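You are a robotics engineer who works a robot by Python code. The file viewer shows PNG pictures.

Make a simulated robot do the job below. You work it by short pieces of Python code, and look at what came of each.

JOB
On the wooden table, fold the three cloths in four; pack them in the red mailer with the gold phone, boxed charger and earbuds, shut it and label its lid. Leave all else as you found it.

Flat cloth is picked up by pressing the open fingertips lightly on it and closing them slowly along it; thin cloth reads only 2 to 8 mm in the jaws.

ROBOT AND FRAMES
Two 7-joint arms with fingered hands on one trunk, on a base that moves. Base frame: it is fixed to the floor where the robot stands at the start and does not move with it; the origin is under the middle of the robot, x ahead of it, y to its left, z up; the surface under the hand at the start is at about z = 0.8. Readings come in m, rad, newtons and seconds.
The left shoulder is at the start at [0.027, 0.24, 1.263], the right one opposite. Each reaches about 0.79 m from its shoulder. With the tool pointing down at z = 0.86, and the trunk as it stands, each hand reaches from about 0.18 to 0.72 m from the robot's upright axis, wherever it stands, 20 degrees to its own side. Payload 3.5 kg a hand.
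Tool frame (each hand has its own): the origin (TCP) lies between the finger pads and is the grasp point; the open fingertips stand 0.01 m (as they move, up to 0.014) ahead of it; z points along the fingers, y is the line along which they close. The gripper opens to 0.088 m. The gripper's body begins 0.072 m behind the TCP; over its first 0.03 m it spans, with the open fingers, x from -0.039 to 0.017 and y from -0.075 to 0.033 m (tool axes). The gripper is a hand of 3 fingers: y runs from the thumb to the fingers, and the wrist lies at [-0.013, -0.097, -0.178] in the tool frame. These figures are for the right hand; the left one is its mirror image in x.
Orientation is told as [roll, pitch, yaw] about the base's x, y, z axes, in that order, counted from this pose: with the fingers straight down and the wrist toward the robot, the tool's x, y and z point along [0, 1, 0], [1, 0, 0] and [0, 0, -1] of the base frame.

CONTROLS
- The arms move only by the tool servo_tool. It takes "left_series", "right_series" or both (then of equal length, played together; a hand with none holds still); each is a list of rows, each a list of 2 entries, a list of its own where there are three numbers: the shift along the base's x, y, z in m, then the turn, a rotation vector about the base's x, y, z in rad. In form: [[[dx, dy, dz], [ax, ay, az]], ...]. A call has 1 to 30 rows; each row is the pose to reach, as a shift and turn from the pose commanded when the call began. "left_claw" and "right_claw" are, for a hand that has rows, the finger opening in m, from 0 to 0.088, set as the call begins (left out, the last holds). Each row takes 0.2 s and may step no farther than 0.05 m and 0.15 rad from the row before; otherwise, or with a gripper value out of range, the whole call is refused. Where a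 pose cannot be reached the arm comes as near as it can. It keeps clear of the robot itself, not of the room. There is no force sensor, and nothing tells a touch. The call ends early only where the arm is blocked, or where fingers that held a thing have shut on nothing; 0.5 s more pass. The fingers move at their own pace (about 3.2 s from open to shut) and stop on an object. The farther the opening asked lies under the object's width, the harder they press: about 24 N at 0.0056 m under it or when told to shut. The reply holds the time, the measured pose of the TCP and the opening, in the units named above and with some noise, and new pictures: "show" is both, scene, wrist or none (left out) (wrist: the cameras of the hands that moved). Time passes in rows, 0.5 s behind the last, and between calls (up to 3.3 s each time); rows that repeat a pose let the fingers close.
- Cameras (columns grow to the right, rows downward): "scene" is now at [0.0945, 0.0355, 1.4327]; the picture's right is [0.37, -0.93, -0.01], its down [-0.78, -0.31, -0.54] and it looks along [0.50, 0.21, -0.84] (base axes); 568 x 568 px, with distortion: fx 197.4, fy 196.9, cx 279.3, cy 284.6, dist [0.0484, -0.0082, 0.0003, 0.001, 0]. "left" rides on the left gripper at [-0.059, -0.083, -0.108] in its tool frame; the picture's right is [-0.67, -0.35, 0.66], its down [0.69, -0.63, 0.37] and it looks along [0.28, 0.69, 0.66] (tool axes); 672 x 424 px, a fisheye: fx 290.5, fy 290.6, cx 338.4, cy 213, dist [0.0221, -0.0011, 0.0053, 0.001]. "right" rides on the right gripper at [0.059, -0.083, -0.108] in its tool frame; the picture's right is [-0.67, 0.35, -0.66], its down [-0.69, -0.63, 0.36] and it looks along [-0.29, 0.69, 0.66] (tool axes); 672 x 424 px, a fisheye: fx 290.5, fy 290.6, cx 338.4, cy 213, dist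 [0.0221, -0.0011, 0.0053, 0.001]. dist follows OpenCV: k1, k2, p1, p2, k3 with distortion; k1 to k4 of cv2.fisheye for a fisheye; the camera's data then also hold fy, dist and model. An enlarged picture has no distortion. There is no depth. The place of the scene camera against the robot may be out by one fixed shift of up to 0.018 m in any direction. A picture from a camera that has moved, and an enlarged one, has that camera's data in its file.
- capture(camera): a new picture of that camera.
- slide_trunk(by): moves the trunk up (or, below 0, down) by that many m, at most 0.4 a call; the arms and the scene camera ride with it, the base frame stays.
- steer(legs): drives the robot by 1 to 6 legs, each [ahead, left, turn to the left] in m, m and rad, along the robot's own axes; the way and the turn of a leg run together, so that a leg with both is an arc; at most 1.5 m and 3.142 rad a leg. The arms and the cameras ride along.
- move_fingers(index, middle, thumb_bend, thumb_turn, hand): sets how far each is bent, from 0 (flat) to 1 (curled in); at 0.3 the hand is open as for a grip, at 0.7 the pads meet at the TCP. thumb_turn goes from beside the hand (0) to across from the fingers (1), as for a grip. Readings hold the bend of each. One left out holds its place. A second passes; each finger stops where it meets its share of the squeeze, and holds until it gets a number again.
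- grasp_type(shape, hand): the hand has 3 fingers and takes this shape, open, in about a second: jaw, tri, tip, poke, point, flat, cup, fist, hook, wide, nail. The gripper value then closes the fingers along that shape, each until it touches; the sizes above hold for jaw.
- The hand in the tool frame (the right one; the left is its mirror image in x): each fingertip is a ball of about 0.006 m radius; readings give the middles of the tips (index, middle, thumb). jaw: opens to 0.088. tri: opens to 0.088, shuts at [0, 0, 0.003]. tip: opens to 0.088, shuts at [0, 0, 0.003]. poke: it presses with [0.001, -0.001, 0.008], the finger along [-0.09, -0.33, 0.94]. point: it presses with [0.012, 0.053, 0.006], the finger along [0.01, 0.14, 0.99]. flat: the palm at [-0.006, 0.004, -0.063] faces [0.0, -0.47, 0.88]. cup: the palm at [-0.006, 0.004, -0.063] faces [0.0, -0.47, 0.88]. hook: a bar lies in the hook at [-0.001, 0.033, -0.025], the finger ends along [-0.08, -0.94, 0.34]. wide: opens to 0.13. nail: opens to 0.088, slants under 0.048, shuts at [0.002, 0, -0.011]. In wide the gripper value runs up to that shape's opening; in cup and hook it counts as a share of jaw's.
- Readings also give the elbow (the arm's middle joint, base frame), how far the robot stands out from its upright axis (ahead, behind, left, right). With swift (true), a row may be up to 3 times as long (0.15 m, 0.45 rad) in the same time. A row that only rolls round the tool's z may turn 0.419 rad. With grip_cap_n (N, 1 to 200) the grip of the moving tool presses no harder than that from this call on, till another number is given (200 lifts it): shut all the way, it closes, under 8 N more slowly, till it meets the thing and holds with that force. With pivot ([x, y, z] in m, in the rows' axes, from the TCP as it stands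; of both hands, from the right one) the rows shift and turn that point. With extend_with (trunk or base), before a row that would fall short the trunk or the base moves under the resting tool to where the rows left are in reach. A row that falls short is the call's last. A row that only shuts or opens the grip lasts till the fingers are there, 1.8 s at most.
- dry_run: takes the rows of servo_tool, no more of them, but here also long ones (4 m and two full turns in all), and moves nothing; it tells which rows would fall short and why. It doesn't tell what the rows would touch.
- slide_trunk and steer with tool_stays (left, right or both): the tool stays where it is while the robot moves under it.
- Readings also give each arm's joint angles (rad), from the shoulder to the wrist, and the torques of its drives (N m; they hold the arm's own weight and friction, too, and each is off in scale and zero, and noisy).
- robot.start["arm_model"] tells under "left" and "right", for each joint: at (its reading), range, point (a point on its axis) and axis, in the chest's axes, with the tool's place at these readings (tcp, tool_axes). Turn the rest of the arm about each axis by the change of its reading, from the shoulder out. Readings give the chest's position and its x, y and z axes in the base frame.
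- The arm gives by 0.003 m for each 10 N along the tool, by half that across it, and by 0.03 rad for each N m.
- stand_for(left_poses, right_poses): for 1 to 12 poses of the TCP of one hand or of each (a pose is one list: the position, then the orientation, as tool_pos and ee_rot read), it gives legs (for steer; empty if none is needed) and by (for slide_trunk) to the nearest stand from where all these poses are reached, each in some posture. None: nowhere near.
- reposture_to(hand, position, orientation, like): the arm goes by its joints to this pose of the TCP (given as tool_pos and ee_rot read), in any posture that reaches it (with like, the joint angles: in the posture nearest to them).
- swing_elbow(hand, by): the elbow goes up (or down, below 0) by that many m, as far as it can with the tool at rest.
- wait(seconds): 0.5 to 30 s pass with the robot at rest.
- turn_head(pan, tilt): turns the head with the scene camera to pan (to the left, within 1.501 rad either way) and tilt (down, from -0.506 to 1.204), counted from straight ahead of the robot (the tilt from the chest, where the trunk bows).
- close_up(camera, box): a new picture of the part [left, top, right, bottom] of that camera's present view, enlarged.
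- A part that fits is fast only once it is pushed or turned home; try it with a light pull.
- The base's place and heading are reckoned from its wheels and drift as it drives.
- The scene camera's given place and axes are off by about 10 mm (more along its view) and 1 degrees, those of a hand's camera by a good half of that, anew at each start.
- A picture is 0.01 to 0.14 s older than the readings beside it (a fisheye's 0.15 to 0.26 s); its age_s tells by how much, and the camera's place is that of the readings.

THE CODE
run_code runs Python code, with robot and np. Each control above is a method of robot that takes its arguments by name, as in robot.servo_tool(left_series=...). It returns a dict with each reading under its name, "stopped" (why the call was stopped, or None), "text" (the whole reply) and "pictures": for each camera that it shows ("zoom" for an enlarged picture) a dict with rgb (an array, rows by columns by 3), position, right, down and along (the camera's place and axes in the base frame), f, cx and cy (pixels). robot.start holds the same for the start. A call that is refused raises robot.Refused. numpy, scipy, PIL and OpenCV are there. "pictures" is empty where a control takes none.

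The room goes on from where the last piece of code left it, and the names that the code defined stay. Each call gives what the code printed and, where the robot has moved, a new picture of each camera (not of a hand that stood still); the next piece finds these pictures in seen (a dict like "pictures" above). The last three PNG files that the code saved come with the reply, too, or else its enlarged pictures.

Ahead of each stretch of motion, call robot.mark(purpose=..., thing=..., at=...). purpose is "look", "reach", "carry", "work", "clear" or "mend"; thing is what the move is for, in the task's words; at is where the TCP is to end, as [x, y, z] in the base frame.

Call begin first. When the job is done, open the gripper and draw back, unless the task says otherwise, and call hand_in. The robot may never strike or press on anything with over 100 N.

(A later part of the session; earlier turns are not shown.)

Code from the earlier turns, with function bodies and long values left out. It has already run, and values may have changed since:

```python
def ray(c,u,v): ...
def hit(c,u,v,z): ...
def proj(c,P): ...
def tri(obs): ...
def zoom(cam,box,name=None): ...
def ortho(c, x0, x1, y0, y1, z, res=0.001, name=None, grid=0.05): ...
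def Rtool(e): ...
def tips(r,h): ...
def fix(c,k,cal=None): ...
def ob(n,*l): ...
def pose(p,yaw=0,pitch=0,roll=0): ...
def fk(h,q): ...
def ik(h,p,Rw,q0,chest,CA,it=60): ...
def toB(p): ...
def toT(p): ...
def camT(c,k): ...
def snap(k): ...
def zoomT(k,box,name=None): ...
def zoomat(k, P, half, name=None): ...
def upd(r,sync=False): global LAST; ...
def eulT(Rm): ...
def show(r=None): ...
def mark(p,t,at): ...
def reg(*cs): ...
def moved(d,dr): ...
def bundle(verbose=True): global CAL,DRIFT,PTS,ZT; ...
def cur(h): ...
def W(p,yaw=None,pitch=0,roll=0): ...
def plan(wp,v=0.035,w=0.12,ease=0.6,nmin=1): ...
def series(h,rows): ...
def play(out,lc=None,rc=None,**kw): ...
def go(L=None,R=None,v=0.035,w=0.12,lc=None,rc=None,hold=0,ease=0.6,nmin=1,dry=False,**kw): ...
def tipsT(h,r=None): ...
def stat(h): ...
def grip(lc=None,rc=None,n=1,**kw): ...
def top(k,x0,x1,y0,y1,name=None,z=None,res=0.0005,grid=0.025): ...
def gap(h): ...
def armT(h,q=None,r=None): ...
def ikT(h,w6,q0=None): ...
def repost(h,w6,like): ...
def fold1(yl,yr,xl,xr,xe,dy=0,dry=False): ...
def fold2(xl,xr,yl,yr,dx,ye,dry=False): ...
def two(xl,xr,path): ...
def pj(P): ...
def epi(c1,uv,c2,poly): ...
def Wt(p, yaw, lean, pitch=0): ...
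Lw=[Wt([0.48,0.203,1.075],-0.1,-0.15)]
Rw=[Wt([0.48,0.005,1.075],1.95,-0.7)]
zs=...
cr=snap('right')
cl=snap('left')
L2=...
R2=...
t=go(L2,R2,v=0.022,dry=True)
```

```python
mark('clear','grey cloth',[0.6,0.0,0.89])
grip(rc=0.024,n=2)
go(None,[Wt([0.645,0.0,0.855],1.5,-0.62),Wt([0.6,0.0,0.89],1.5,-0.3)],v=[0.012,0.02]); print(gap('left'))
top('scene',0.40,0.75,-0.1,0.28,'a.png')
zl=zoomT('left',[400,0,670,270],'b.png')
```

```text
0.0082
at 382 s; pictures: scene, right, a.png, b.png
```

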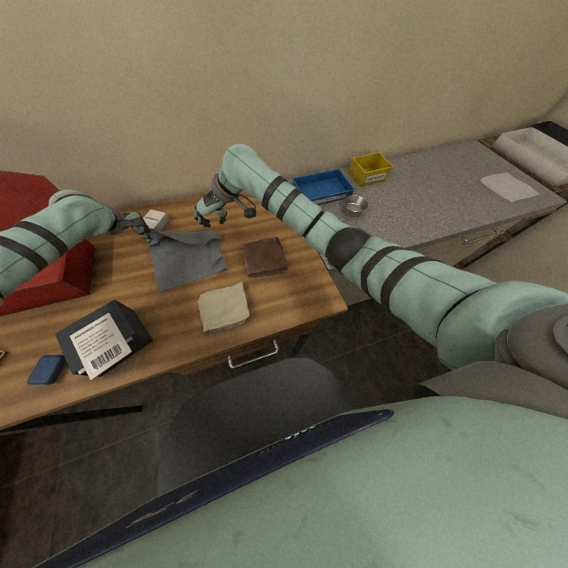

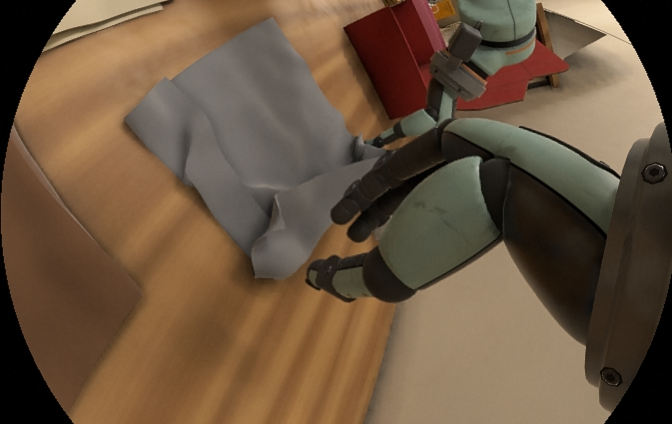

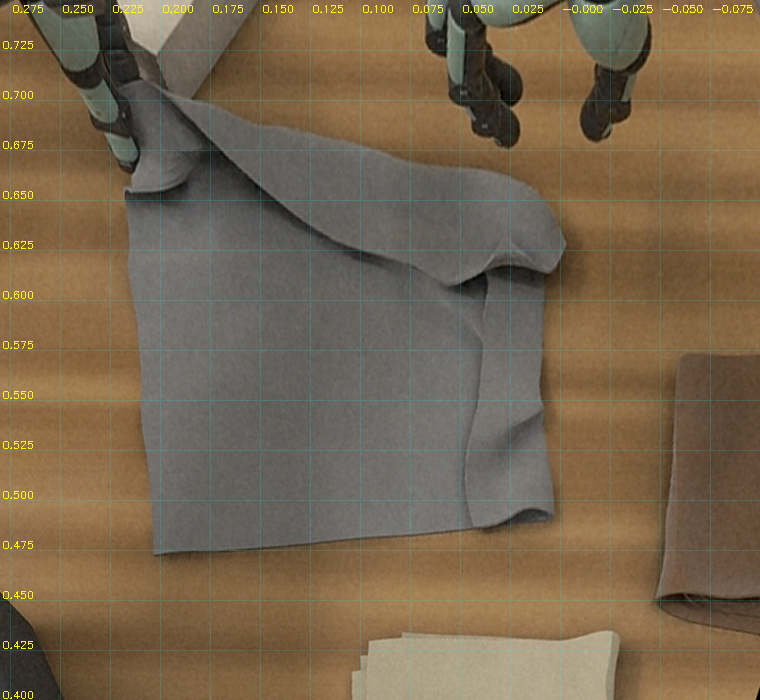

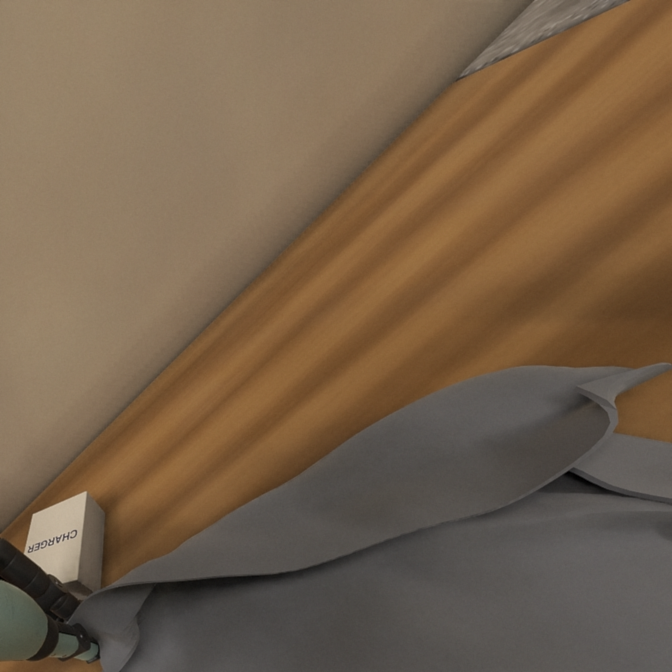

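```python
mark('reach','grey cloth',[0.597,0.187,0.85])
grip(lc=0.026,n=2)
go([Wt([0.658,0.21,0.845],-0.05,-0.15,0.05),Wt([0.655,0.215,0.872],-0.03,-0.1,0.03),W([0.61,0.2,0.868],0,pitch=0.018),W([0.597,0.19,0.85],0.03,pitch=0.018)],
   [Wt([0.59,0.005,0.89],1.2,-0.2),Wt([0.575,0.01,0.89],0.9,-0.1),Wt([0.565,0.015,0.888],0.6,0),Wt([0.56,0.015,0.885],0.45,0)],v=[0.012,0.016,0.025,0.02],rc=0.0)
top('scene',0.42,0.75,-0.08,0.28,'a.png')
top('left',0.42,0.75,-0.08,0.28,'b.png')
top('right',0.42,0.75,-0.08,0.28,'c.png')
```

```text
at 387 s; pictures: scene, right, left, a.png, b.png, c.png
```

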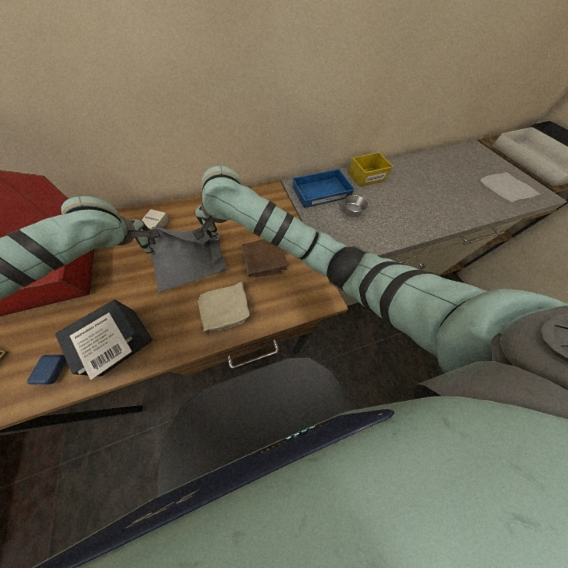

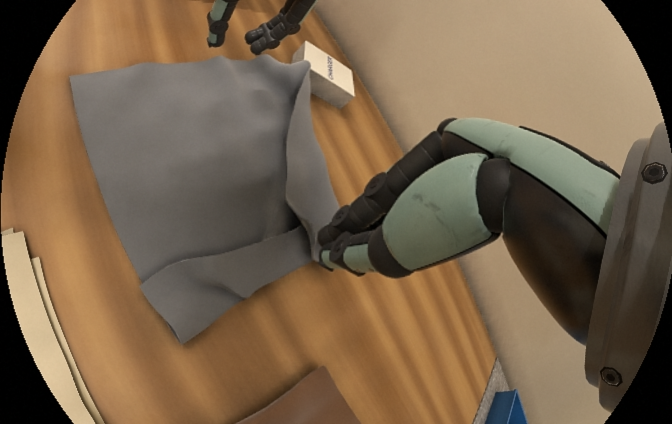

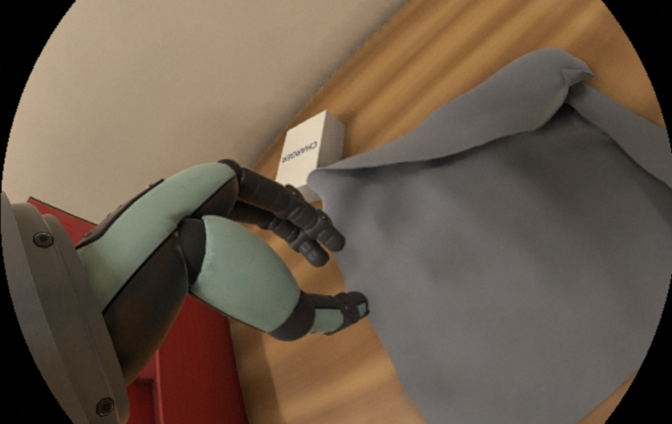

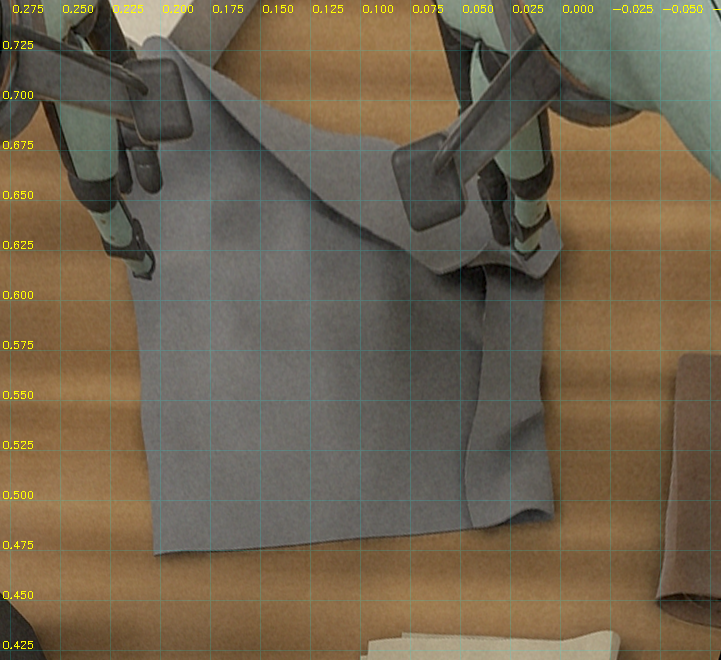

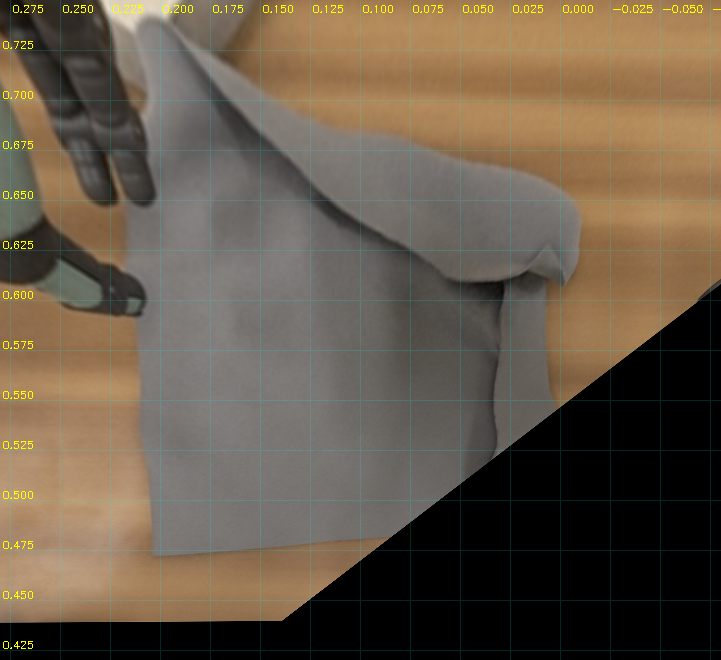

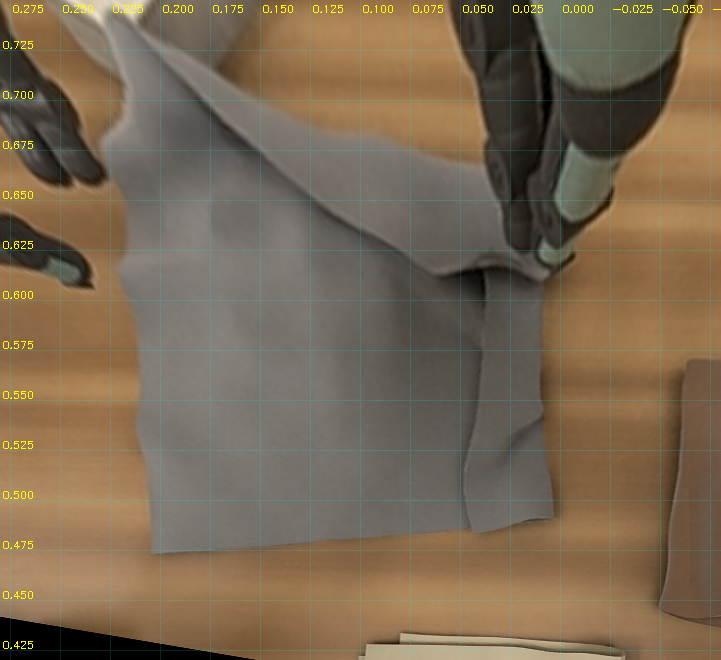

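```python
mark('mend','grey cloth',[0.553,-0.03,0.812])
Lw=[W([0.595,0.188,0.828],0.06,pitch=0.018),W([0.595,0.188,0.812],0.06,pitch=0.018),W([0.595,0.188,0.8075],0.06,pitch=0.018)]
Rw=[W([0.553,0.055,0.855],0.25,pitch=0.014),W([0.551,0.064,0.825],0.2,pitch=0.014),W([0.551,0.063,0.8125],0.2,pitch=0.014)]
R2=[W([0.552,0.02,0.812],0.15,pitch=0.014),W([0.554,-0.03,0.812],0.1,pitch=0.014)]
t=go(Lw+[Lw[-1]]*2,Rw+R2,v=0.02,dry=True)
if 'every row' in t:
    go(Lw,Rw,v=[0.02,0.015,0.008],lc=0.046,rc=0.03,hold=1)
    go(None,R2,v=0.011)
    top('scene',0.42,0.75,-0.08,0.28,'a.png')
```

```text
11 rows: every row is in reach
left fingertips at the last pose, as now bent (base frame): [[0.669, -0.074, 0.804], [0.667, -0.06, 0.804], [0.63, -0.075, 0.806]]
right fingertips at the last pose, as now bent (base frame): [[0.63, -0.288, 0.809], [0.634, -0.302, 0.809], [0.625, -0.295, 0.81]]
at 393 s; pictures: scene, right, left, a.png
```

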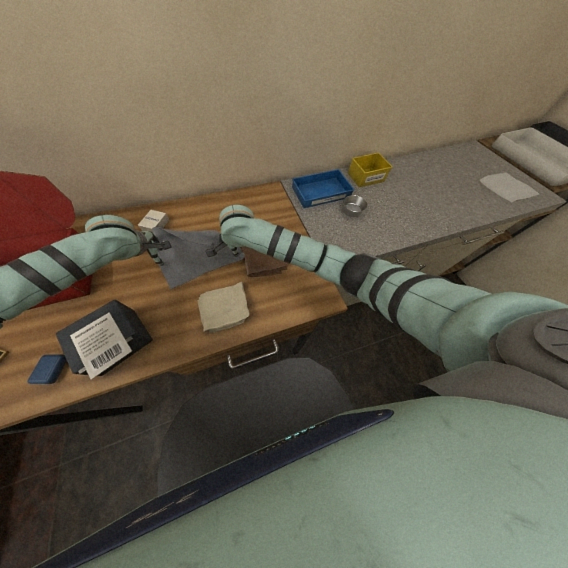

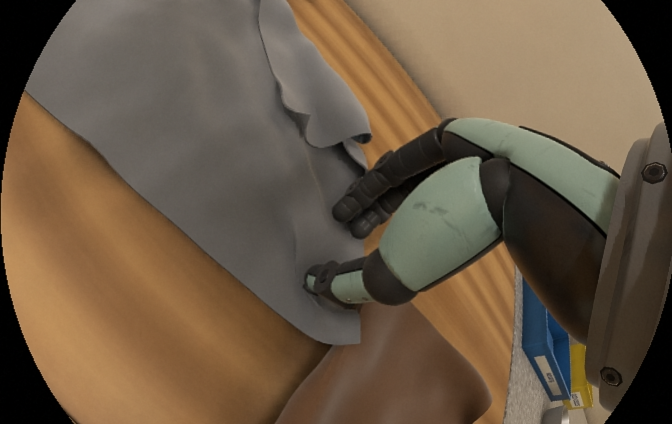

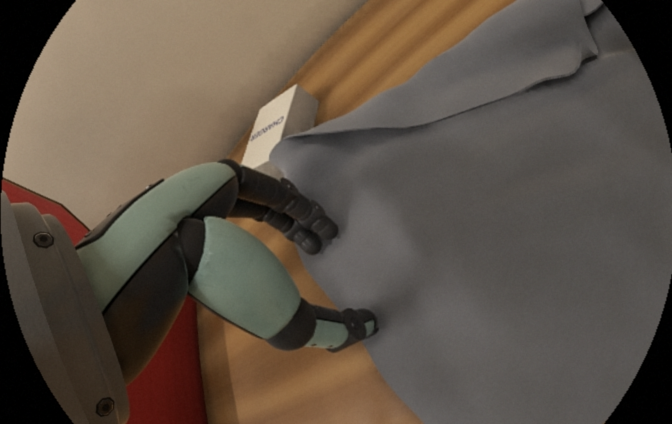

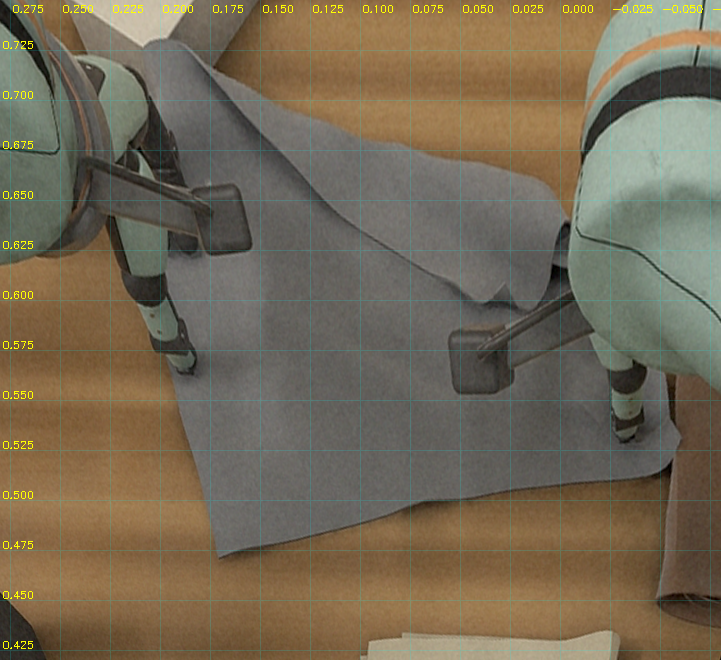

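```python
zr=zoomT('right',[240,50,420,230],'a.png')
top('right',0.46,0.72,-0.08,0.14,'b.png',res=0.0003)
top('left',0.50,0.75,-0.05,0.25,'c.png',res=0.0004)
```

```text
at 393 s; pictures: a.png, b.png, c.png
```

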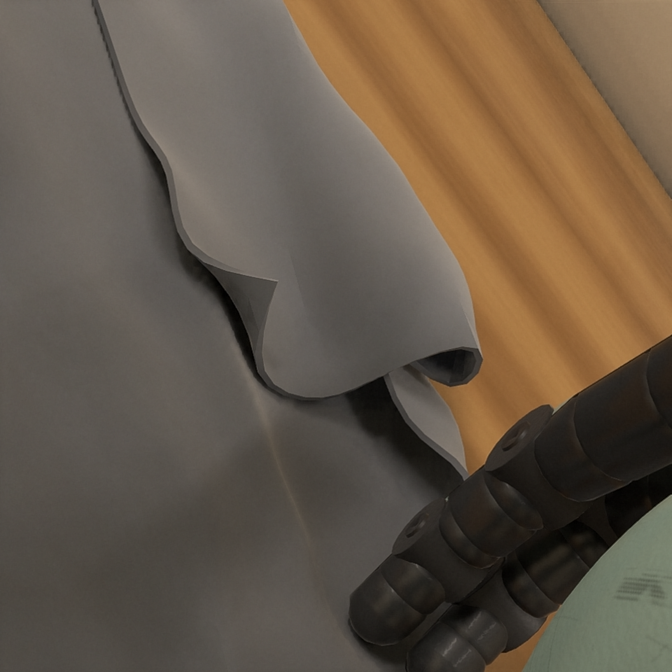

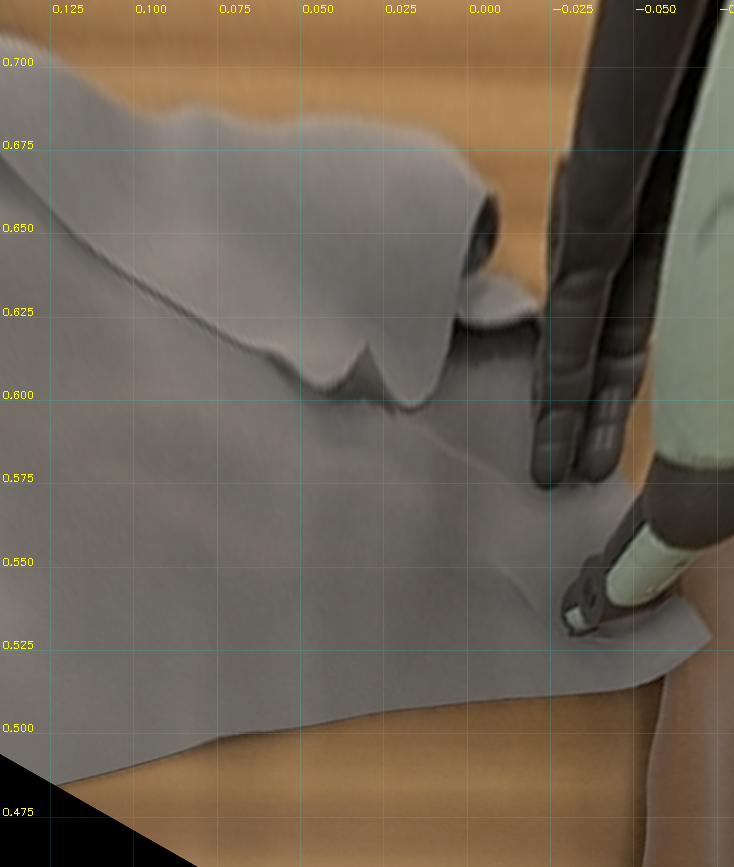

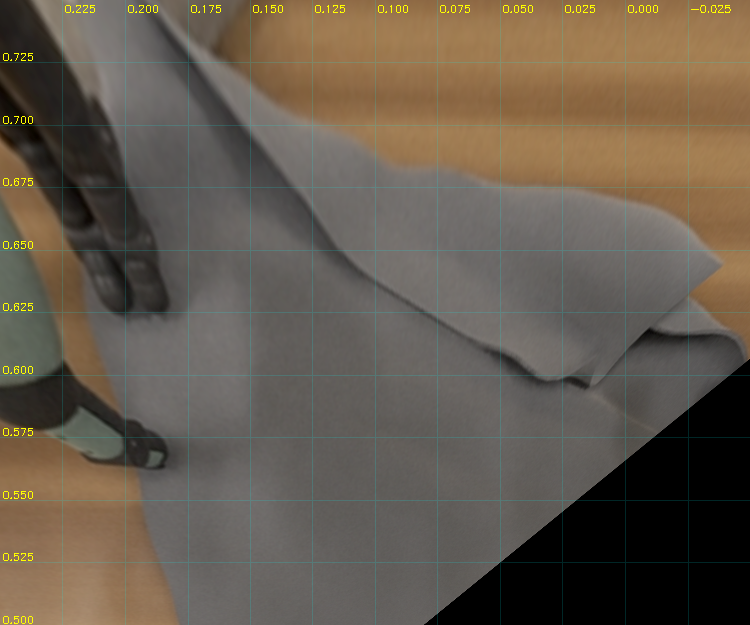

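```python
mark('mend','grey cloth',[0.487,0.001,0.808])
Lw=[W([0.595,0.188,0.8075],0.06,pitch=0.018),W([0.571,0.205,0.8075],-0.13,pitch=0.018)]
Rw=[W([0.554,-0.03,0.808],0.1,pitch=0.014),W([0.487,0.001,0.808],-0.09,pitch=0.014)]
go(Lw,Rw,v=[0.005,0.012])
go(None,[W([0.488,0.001,0.835],-0.08,pitch=0.014),W([0.515,0.025,0.862],0.15,pitch=-0.1)],v=[0.014,0.02])
top('scene',0.40,0.75,-0.08,0.28,'a.png')
zr=zoomT('right',[220,60,420,260],'b.png'); zl=zoomT('left',[490,0,650,160],'c.png')
```

```text
at 396 s; pictures: scene, right, left, a.png, b.png, c.png
```

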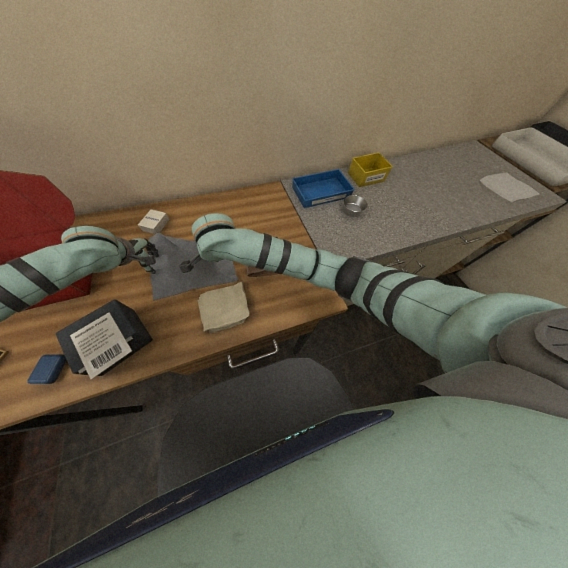

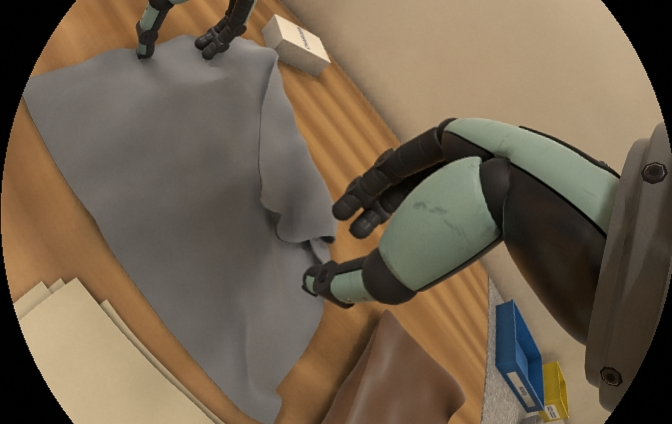

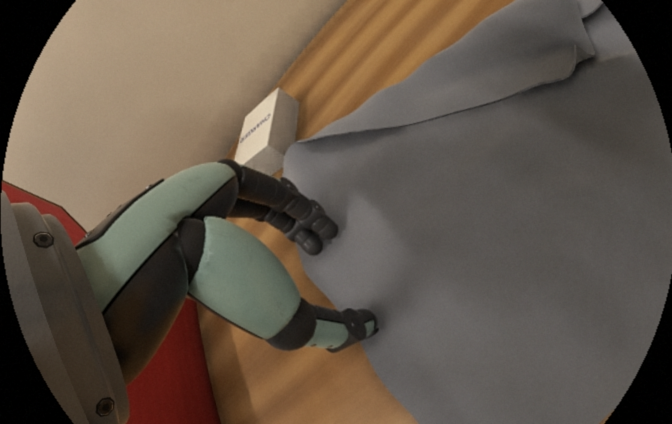

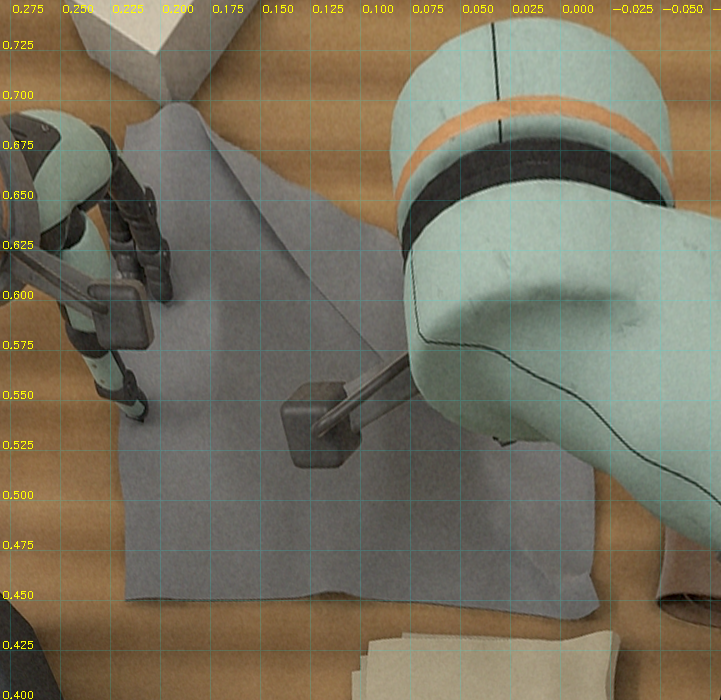

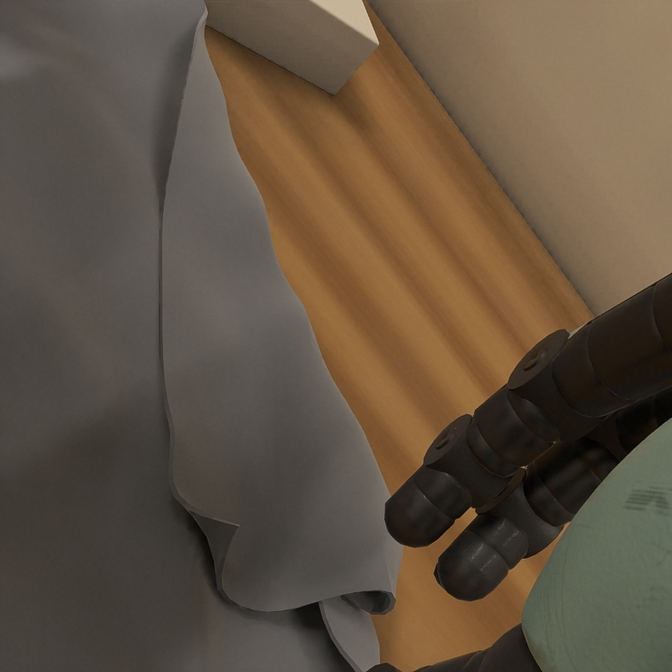

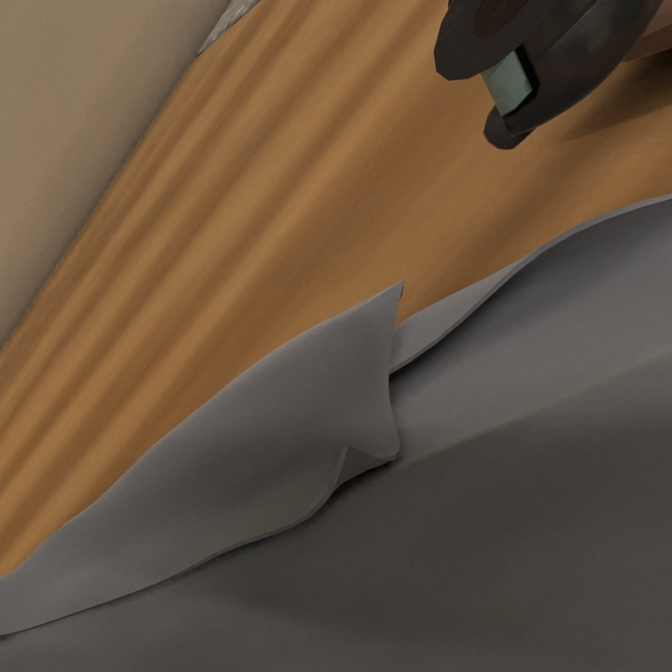

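```python
print('tip',tri([(zr,238,525),(zl,347,447)]))
print('curl r',tri([(zr,232,603),(zl,397,455)]))
print('curl l',tri([(zr,178,497),(zl,305,518)]))
print('fold end',tri([(zr,392,597),(zl,403,283)]))
```

```text
tip (array([0.5426, 0.0512, 0.8193]), [0.00016543660468951993, 0.00016543660468927202])
curl r (array([0.5394, 0.0385, 0.8044]), [0.0007116096398838679, 0.000711609639883604])
curl l (array([0.5421, 0.0637, 0.8113]), [0.0002983443201063372, 0.00029834432010637763])
fold end (array([0.5563, 0.0165, 0.8276]), [0.00017117452837980257, 0.00017117452838009197])
at 396 s; pictures: none, as the robot has not moved
```

```python
mark('mend','grey cloth',[0.546,0.051,0.815])
go(None,[W([0.544,0.051,0.84],0.08,pitch=0.0),W([0.546,0.052,0.8145],0.08,pitch=0.0)],v=[0.018,0.01],rc=0.03,hold=1)
grip(rc=0,n=2,grip_cap_n=12); print(gap('right'))
if gap('right')>0.004:
    go(None,[W([0.556,0.047,0.84],0.08,pitch=-0.03),W([0.59,0.033,0.865],0.12,pitch=-0.1)],v=0.014); print(gap('right'))
zr=zoomT('right',[200,120,440,380],'a.png'); zs=zoomat('scene',[0.58,0.06,0.82],0.13,'b.png')
```

```text
0.0056
0.0068
at 402 s; pictures: scene, right, a.png, b.png
```

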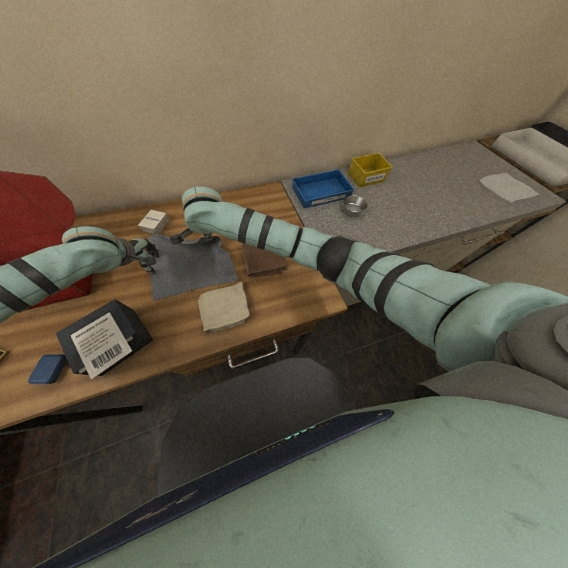

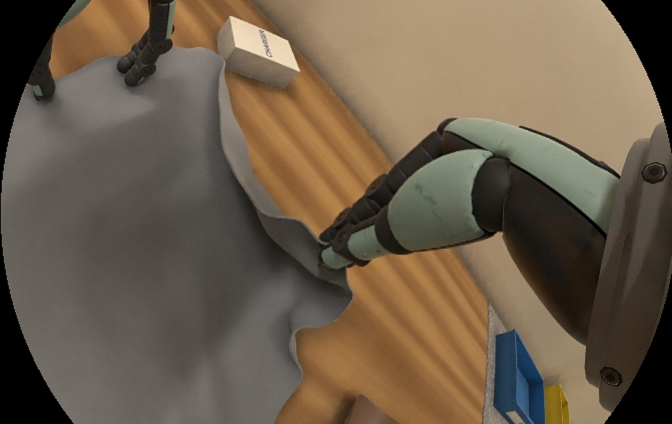

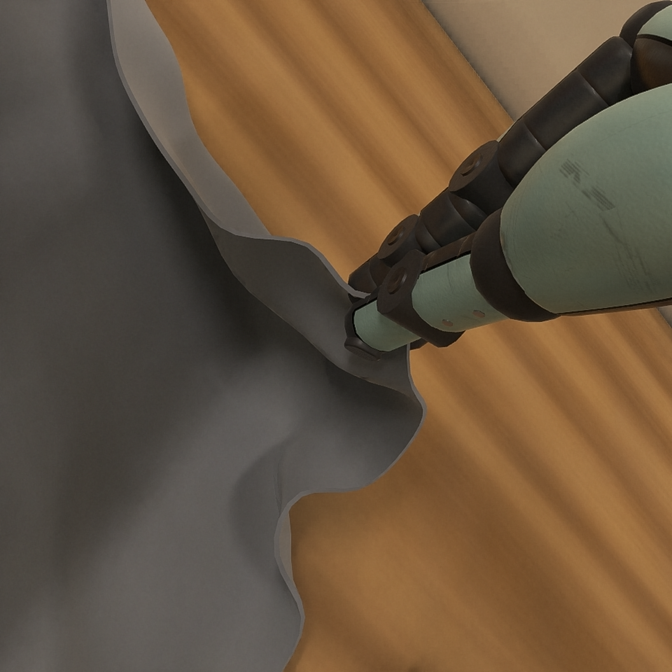

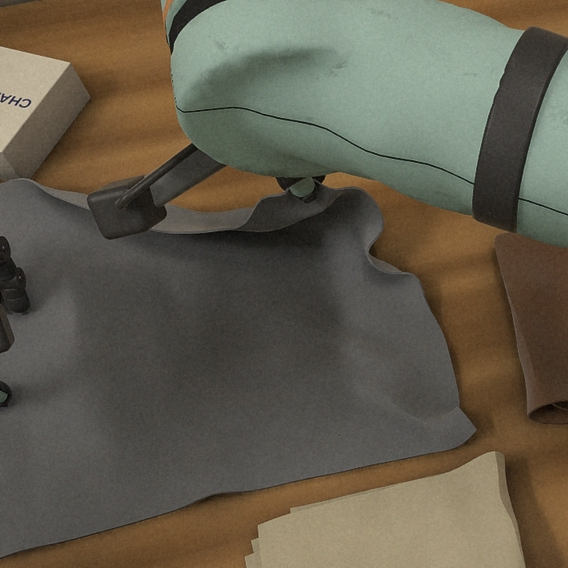

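```python
mark('mend','grey cloth',[0.675,-0.008,0.816])
Rw=[W([0.635,0.01,0.858],0.15,pitch=-0.15),W([0.667,-0.005,0.832],0.15,pitch=-0.2),W([0.674,-0.008,0.817],0.15,pitch=-0.2)]
t=go(None,Rw,v=0.015,dry=True)
if 'every row' in t:
    go(None,Rw,v=0.015); print(gap('right'))
zs=zoomat('scene',[0.58,0.06,0.82],0.13,'b.png')
```

```text
9 rows: every row is in reach
right fingertips at the last pose, as now bent (base frame): [[0.746, -0.256, 0.815], [0.751, -0.268, 0.813], [0.743, -0.262, 0.812]]
0.0068
at 405 s; pictures: scene, right, b.png
```

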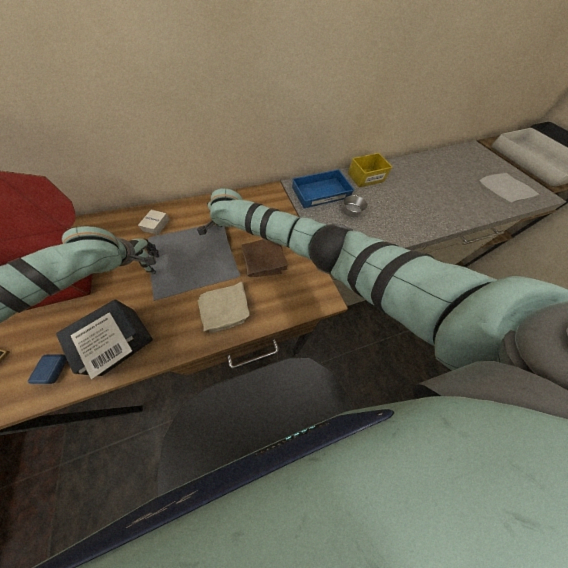

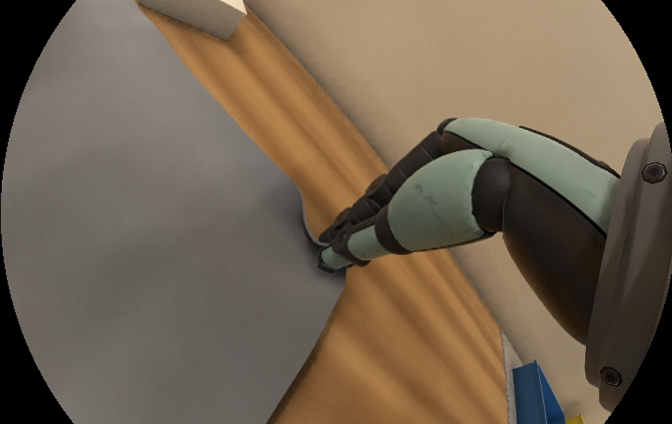

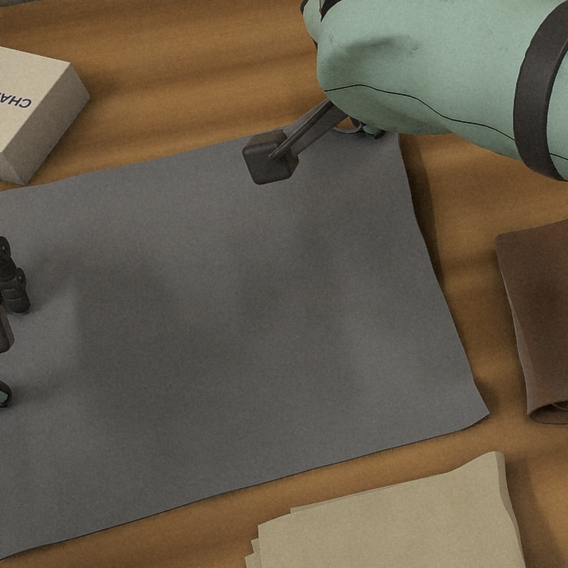

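```python
mark('reach','grey cloth',[0.575,-0.003,0.85])
grip(rc=0.026,n=2)
go(None,[W([0.676,-0.011,0.835],0.15,pitch=-0.2),W([0.665,-0.02,0.865],0.12,pitch=-0.15),W([0.61,-0.012,0.866],0.04,pitch=-0.03),W([0.575,-0.003,0.85],0,pitch=0.014)],v=[0.012,0.018,0.025,0.02])
top('scene',0.40,0.75,-0.08,0.28,'a.png')
top('right',0.40,0.75,-0.08,0.28,'b.png');top('left',0.40,0.75,-0.08,0.28,'c.png')
```

```text
at 409 s; pictures: scene, right, a.png, b.png, c.png
```

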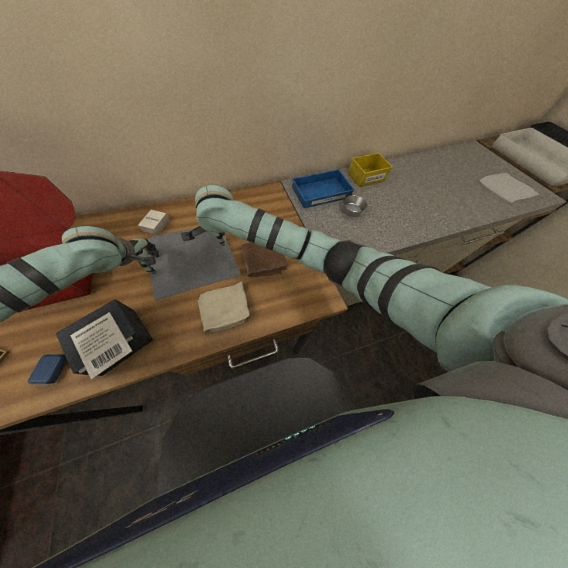

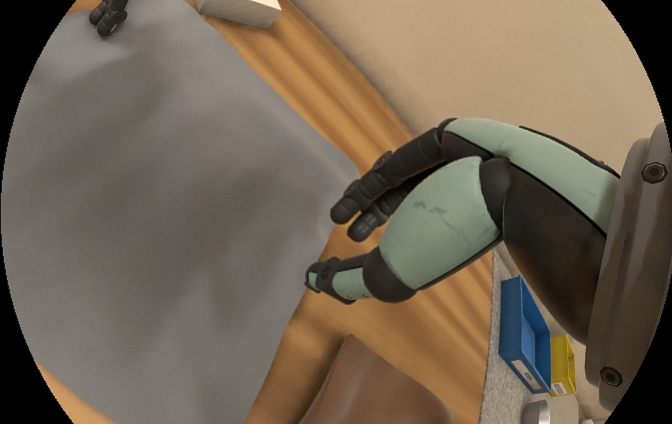

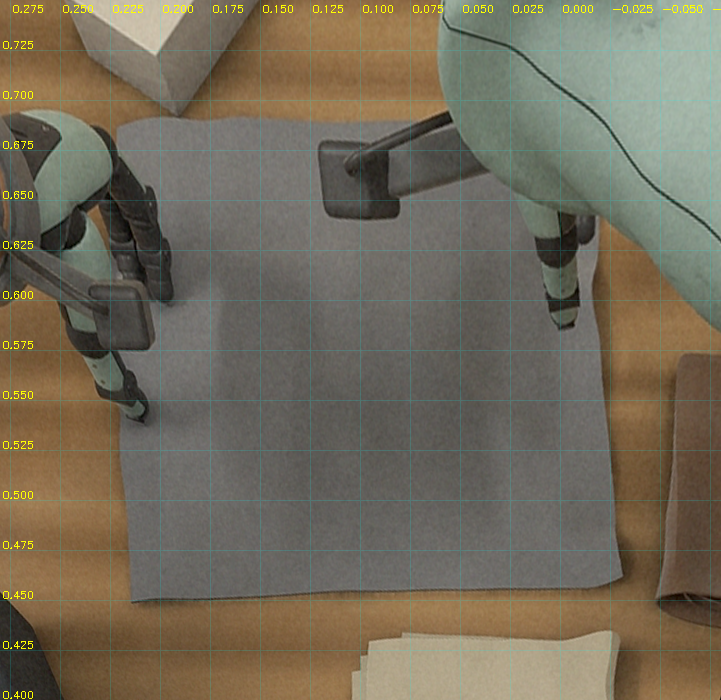

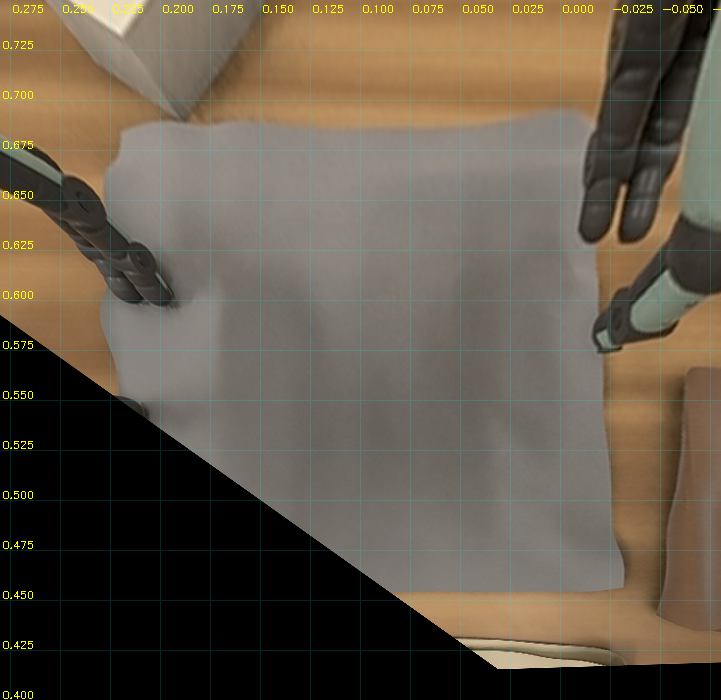

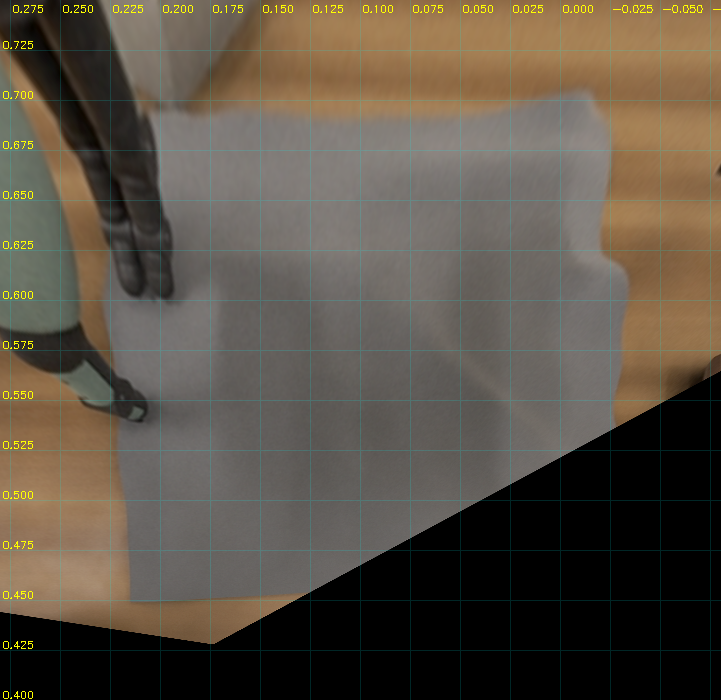

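```python
mark('reach','grey cloth',[0.577,0.002,0.807])
go([W([0.571,0.203,0.817],-0.08,pitch=0.018),W([0.5715,0.198,0.817],0.03,pitch=0.018),W([0.5715,0.198,0.807],0.03,pitch=0.018)],[W([0.5765,0.001,0.833],0.02,pitch=0.014),W([0.577,0.002,0.819],0.03,pitch=0.014),W([0.577,0.002,0.807],0.03,pitch=0.014)],v=[0.014,0.012,0.007],lc=0.046,rc=0.046,hold=1)
grip(lc=0,rc=0,n=2,grip_cap_n=12); print(gap('left'),gap('right'))
if min(gap('left'),gap('right'))>0.005:
    mark('work','grey cloth',[0.57,0.198,0.824])
    yl,yr=0.198,0.002
    Lw=[W([0.569,yl,0.87],0.02),W([0.51,yl,0.932],0,pitch=0.15),W([0.465,yl,0.94],0,pitch=0.3)]
    Rw=[W([0.573,yr,0.87],0.02),W([0.51,yr,0.932],0,pitch=0.15),W([0.465,yr,0.94],0,pitch=0.3)]
    dn=[(0.468,0.908,0.4),(0.498,0.882,0.44),(0.533,0.855,0.42),(0.561,0.834,0.38),(0.573,0.824,0.35)]
    L2=[W([x,yl,z_],0,pitch=p) for x,z_,p in dn]; R2=[W([x,yr,z_],0,pitch=p) for x,z_,p in dn]
    t=go(Lw+L2,Rw+R2,v=0.022,dry=True)
    go(Lw,Rw,v=0.022,hold=1); print(gap('left'),gap('right'))
    zs=zoomat('scene',[0.46,0.1,0.87],0.16,'a.png')
```

```text
0.0125 0.0133
19 rows: every row is in reach
left fingertips at the last pose, as now bent (base frame): [[0.629, -0.068, 0.819], [0.629, -0.055, 0.819], [0.618, -0.064, 0.824]]
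right fingertips at the last pose, as now bent (base frame): [[0.645, -0.256, 0.822], [0.646, -0.268, 0.822], [0.634, -0.262, 0.828]]
0.0128 0.0116
at 417 s; pictures: scene, right, left, a.png
```

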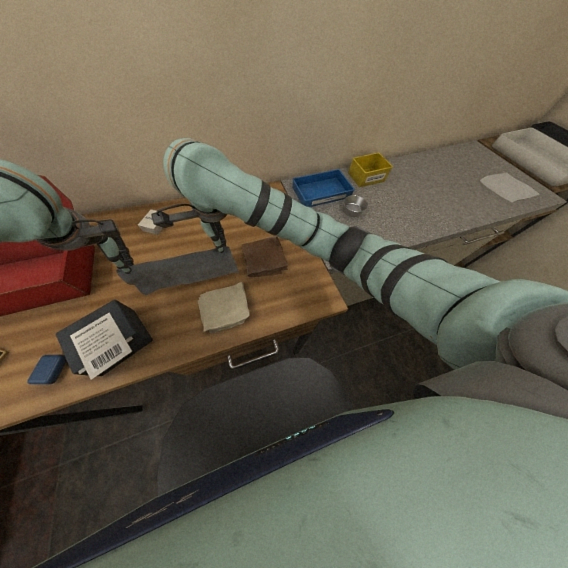

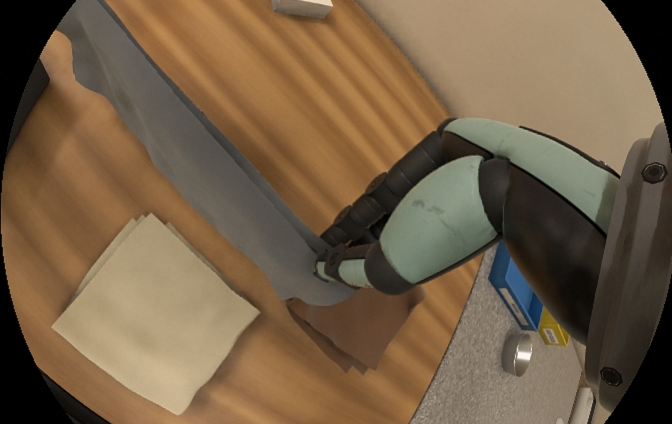

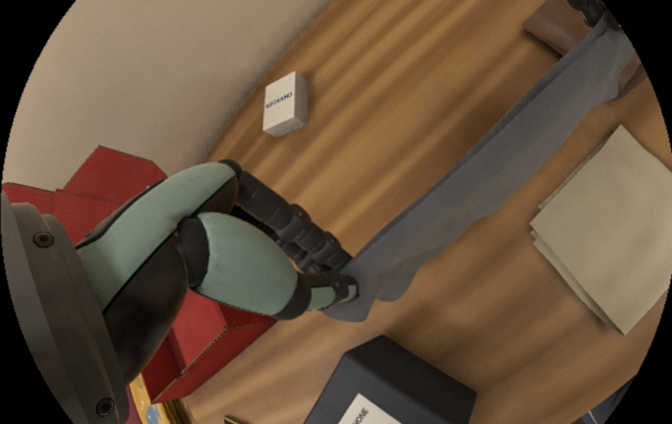

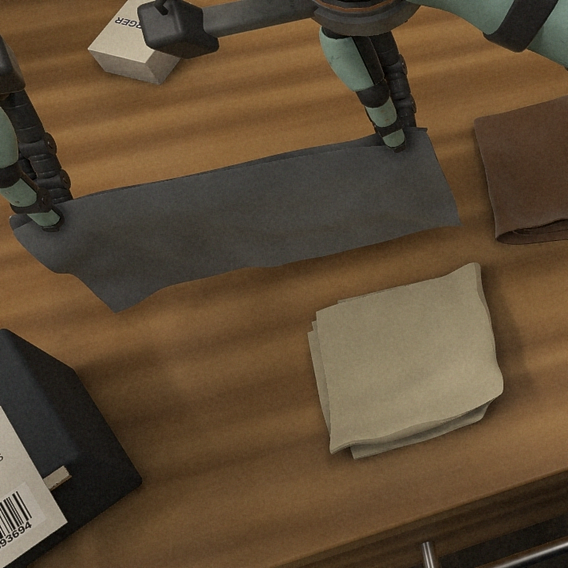

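```python
dn=[(0.468,0.908,0.42),(0.5,0.884,0.46),(0.538,0.857,0.42),(0.566,0.835,0.36),(0.578,0.824,0.32)]
L2=[W([x,yl,z_],0,pitch=p) for x,z_,p in dn]; R2=[W([x,yr,z_],0,pitch=p) for x,z_,p in dn]
t=go(L2,R2,v=0.02,dry=True)
if 'every row' in t:
    go(L2,R2,v=0.018); print(gap('left'),gap('right'))
top('scene',0.40,0.70,-0.08,0.28,'a.png')
```

```text
10 rows: every row is in reach
left fingertips at the last pose, as now bent (base frame): [[0.635, -0.067, 0.819], [0.634, -0.054, 0.819], [0.623, -0.063, 0.824]]
right fingertips at the last pose, as now bent (base frame): [[0.649, -0.255, 0.822], [0.65, -0.269, 0.821], [0.638, -0.261, 0.826]]
0.0128 0.012
at 422 s; pictures: scene, right, left, a.png
```

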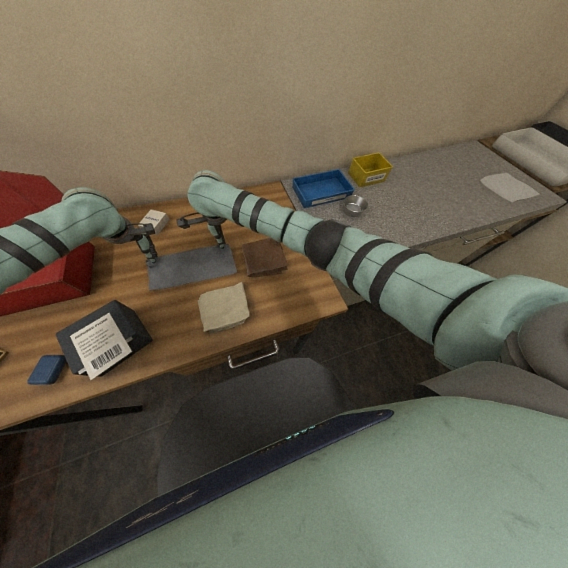

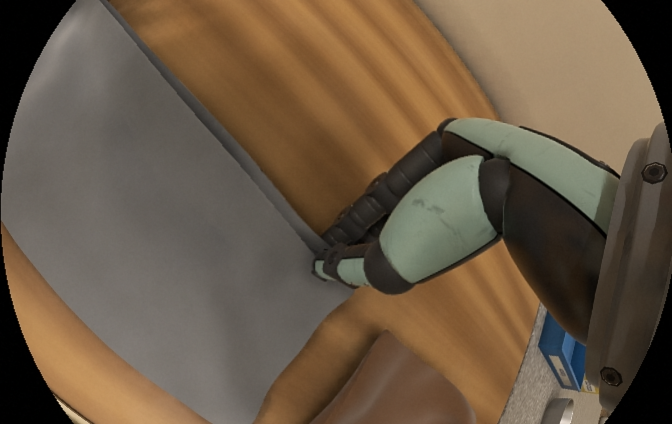

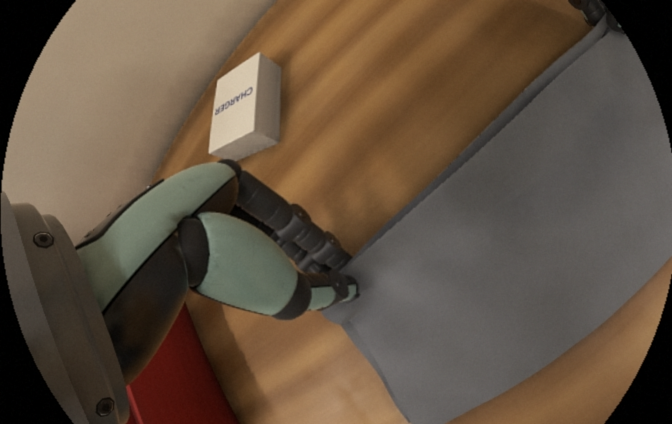

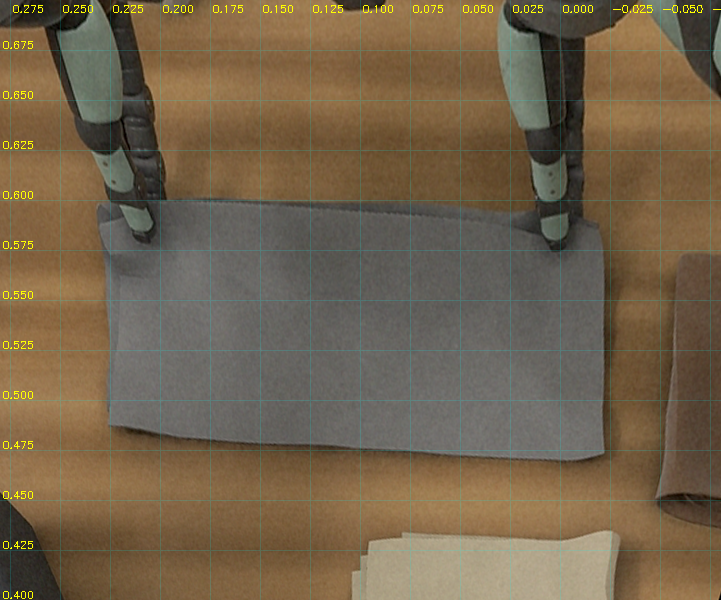

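```python
zl=zoomT('left',[310,300,450,424],'a.png')
Lw=[W([0.583,yl,0.85],0,pitch=0.25),W([0.585,0.195,0.89],-0.5,pitch=0.1),W([0.578,0.15,0.885],-1.25,pitch=0.03),W([0.574,0.105,0.86],-1.57,pitch=0.018)]
Rw=[W([0.582,yr,0.85],0,pitch=0.25),W([0.55,0.003,0.89],0.5,pitch=0.1),W([0.505,0.055,0.885],1.25,pitch=0.03),W([0.498,0.1,0.86],1.57,pitch=0.014)]
t=go(Lw,Rw,v=0.03,dry=True)
if 'every row' in t:
    mark('clear','grey cloth',[0.583,yl,0.85])
    grip(lc=0.03,rc=0.03,n=2)
    mark('reach','grey cloth',[0.574,0.105,0.86])
    go(Lw,Rw,v=[0.014,0.03,0.03,0.025],w=0.13); show()
    top('scene',0.42,0.65,-0.06,0.27,'b.png');top('left',0.42,0.65,-0.06,0.27,'c.png')
```

```text
18 rows: every row is in reach
left fingertips at the last pose, as now bent (base frame): [[0.634, -0.161, 0.856], [0.647, -0.159, 0.856], [0.637, -0.147, 0.857]]
right fingertips at the last pose, as now bent (base frame): [[0.558, -0.172, 0.858], [0.57, -0.168, 0.856], [0.563, -0.182, 0.858]]
t 427.7 stopped None chest [0.0029 0.0097 1.1721]
left T [0.5748 0.1051 0.86  ] cmd [0.574 0.105 0.86 ] eul [-0.003  0.017 -1.568] w 0.0314 elbow [0.328 0.327 1.065] 
   q [1.157, 0.553, -0.866, 0.988, 2.077, -1.457, -0.703] tau [14.11, 5.6, 3.8, 2.52, 0.31, 0.19, -0.03]
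right T [0.4971 0.0992 0.8605] cmd [0.498 0.1   0.86 ] eul [0.    0.011 1.571] w 0.0304 elbow [ 0.314 -0.21   1.022] 
   q [1.108, 0.18, -0.785, 1.15, 1.632, -1.433, -0.293] tau [9.64, 1.59, 4.15, 3.1, 0.13, 0.29, -0.07]
at 428 s; pictures: scene, right, left, a.png, b.png, c.png
```

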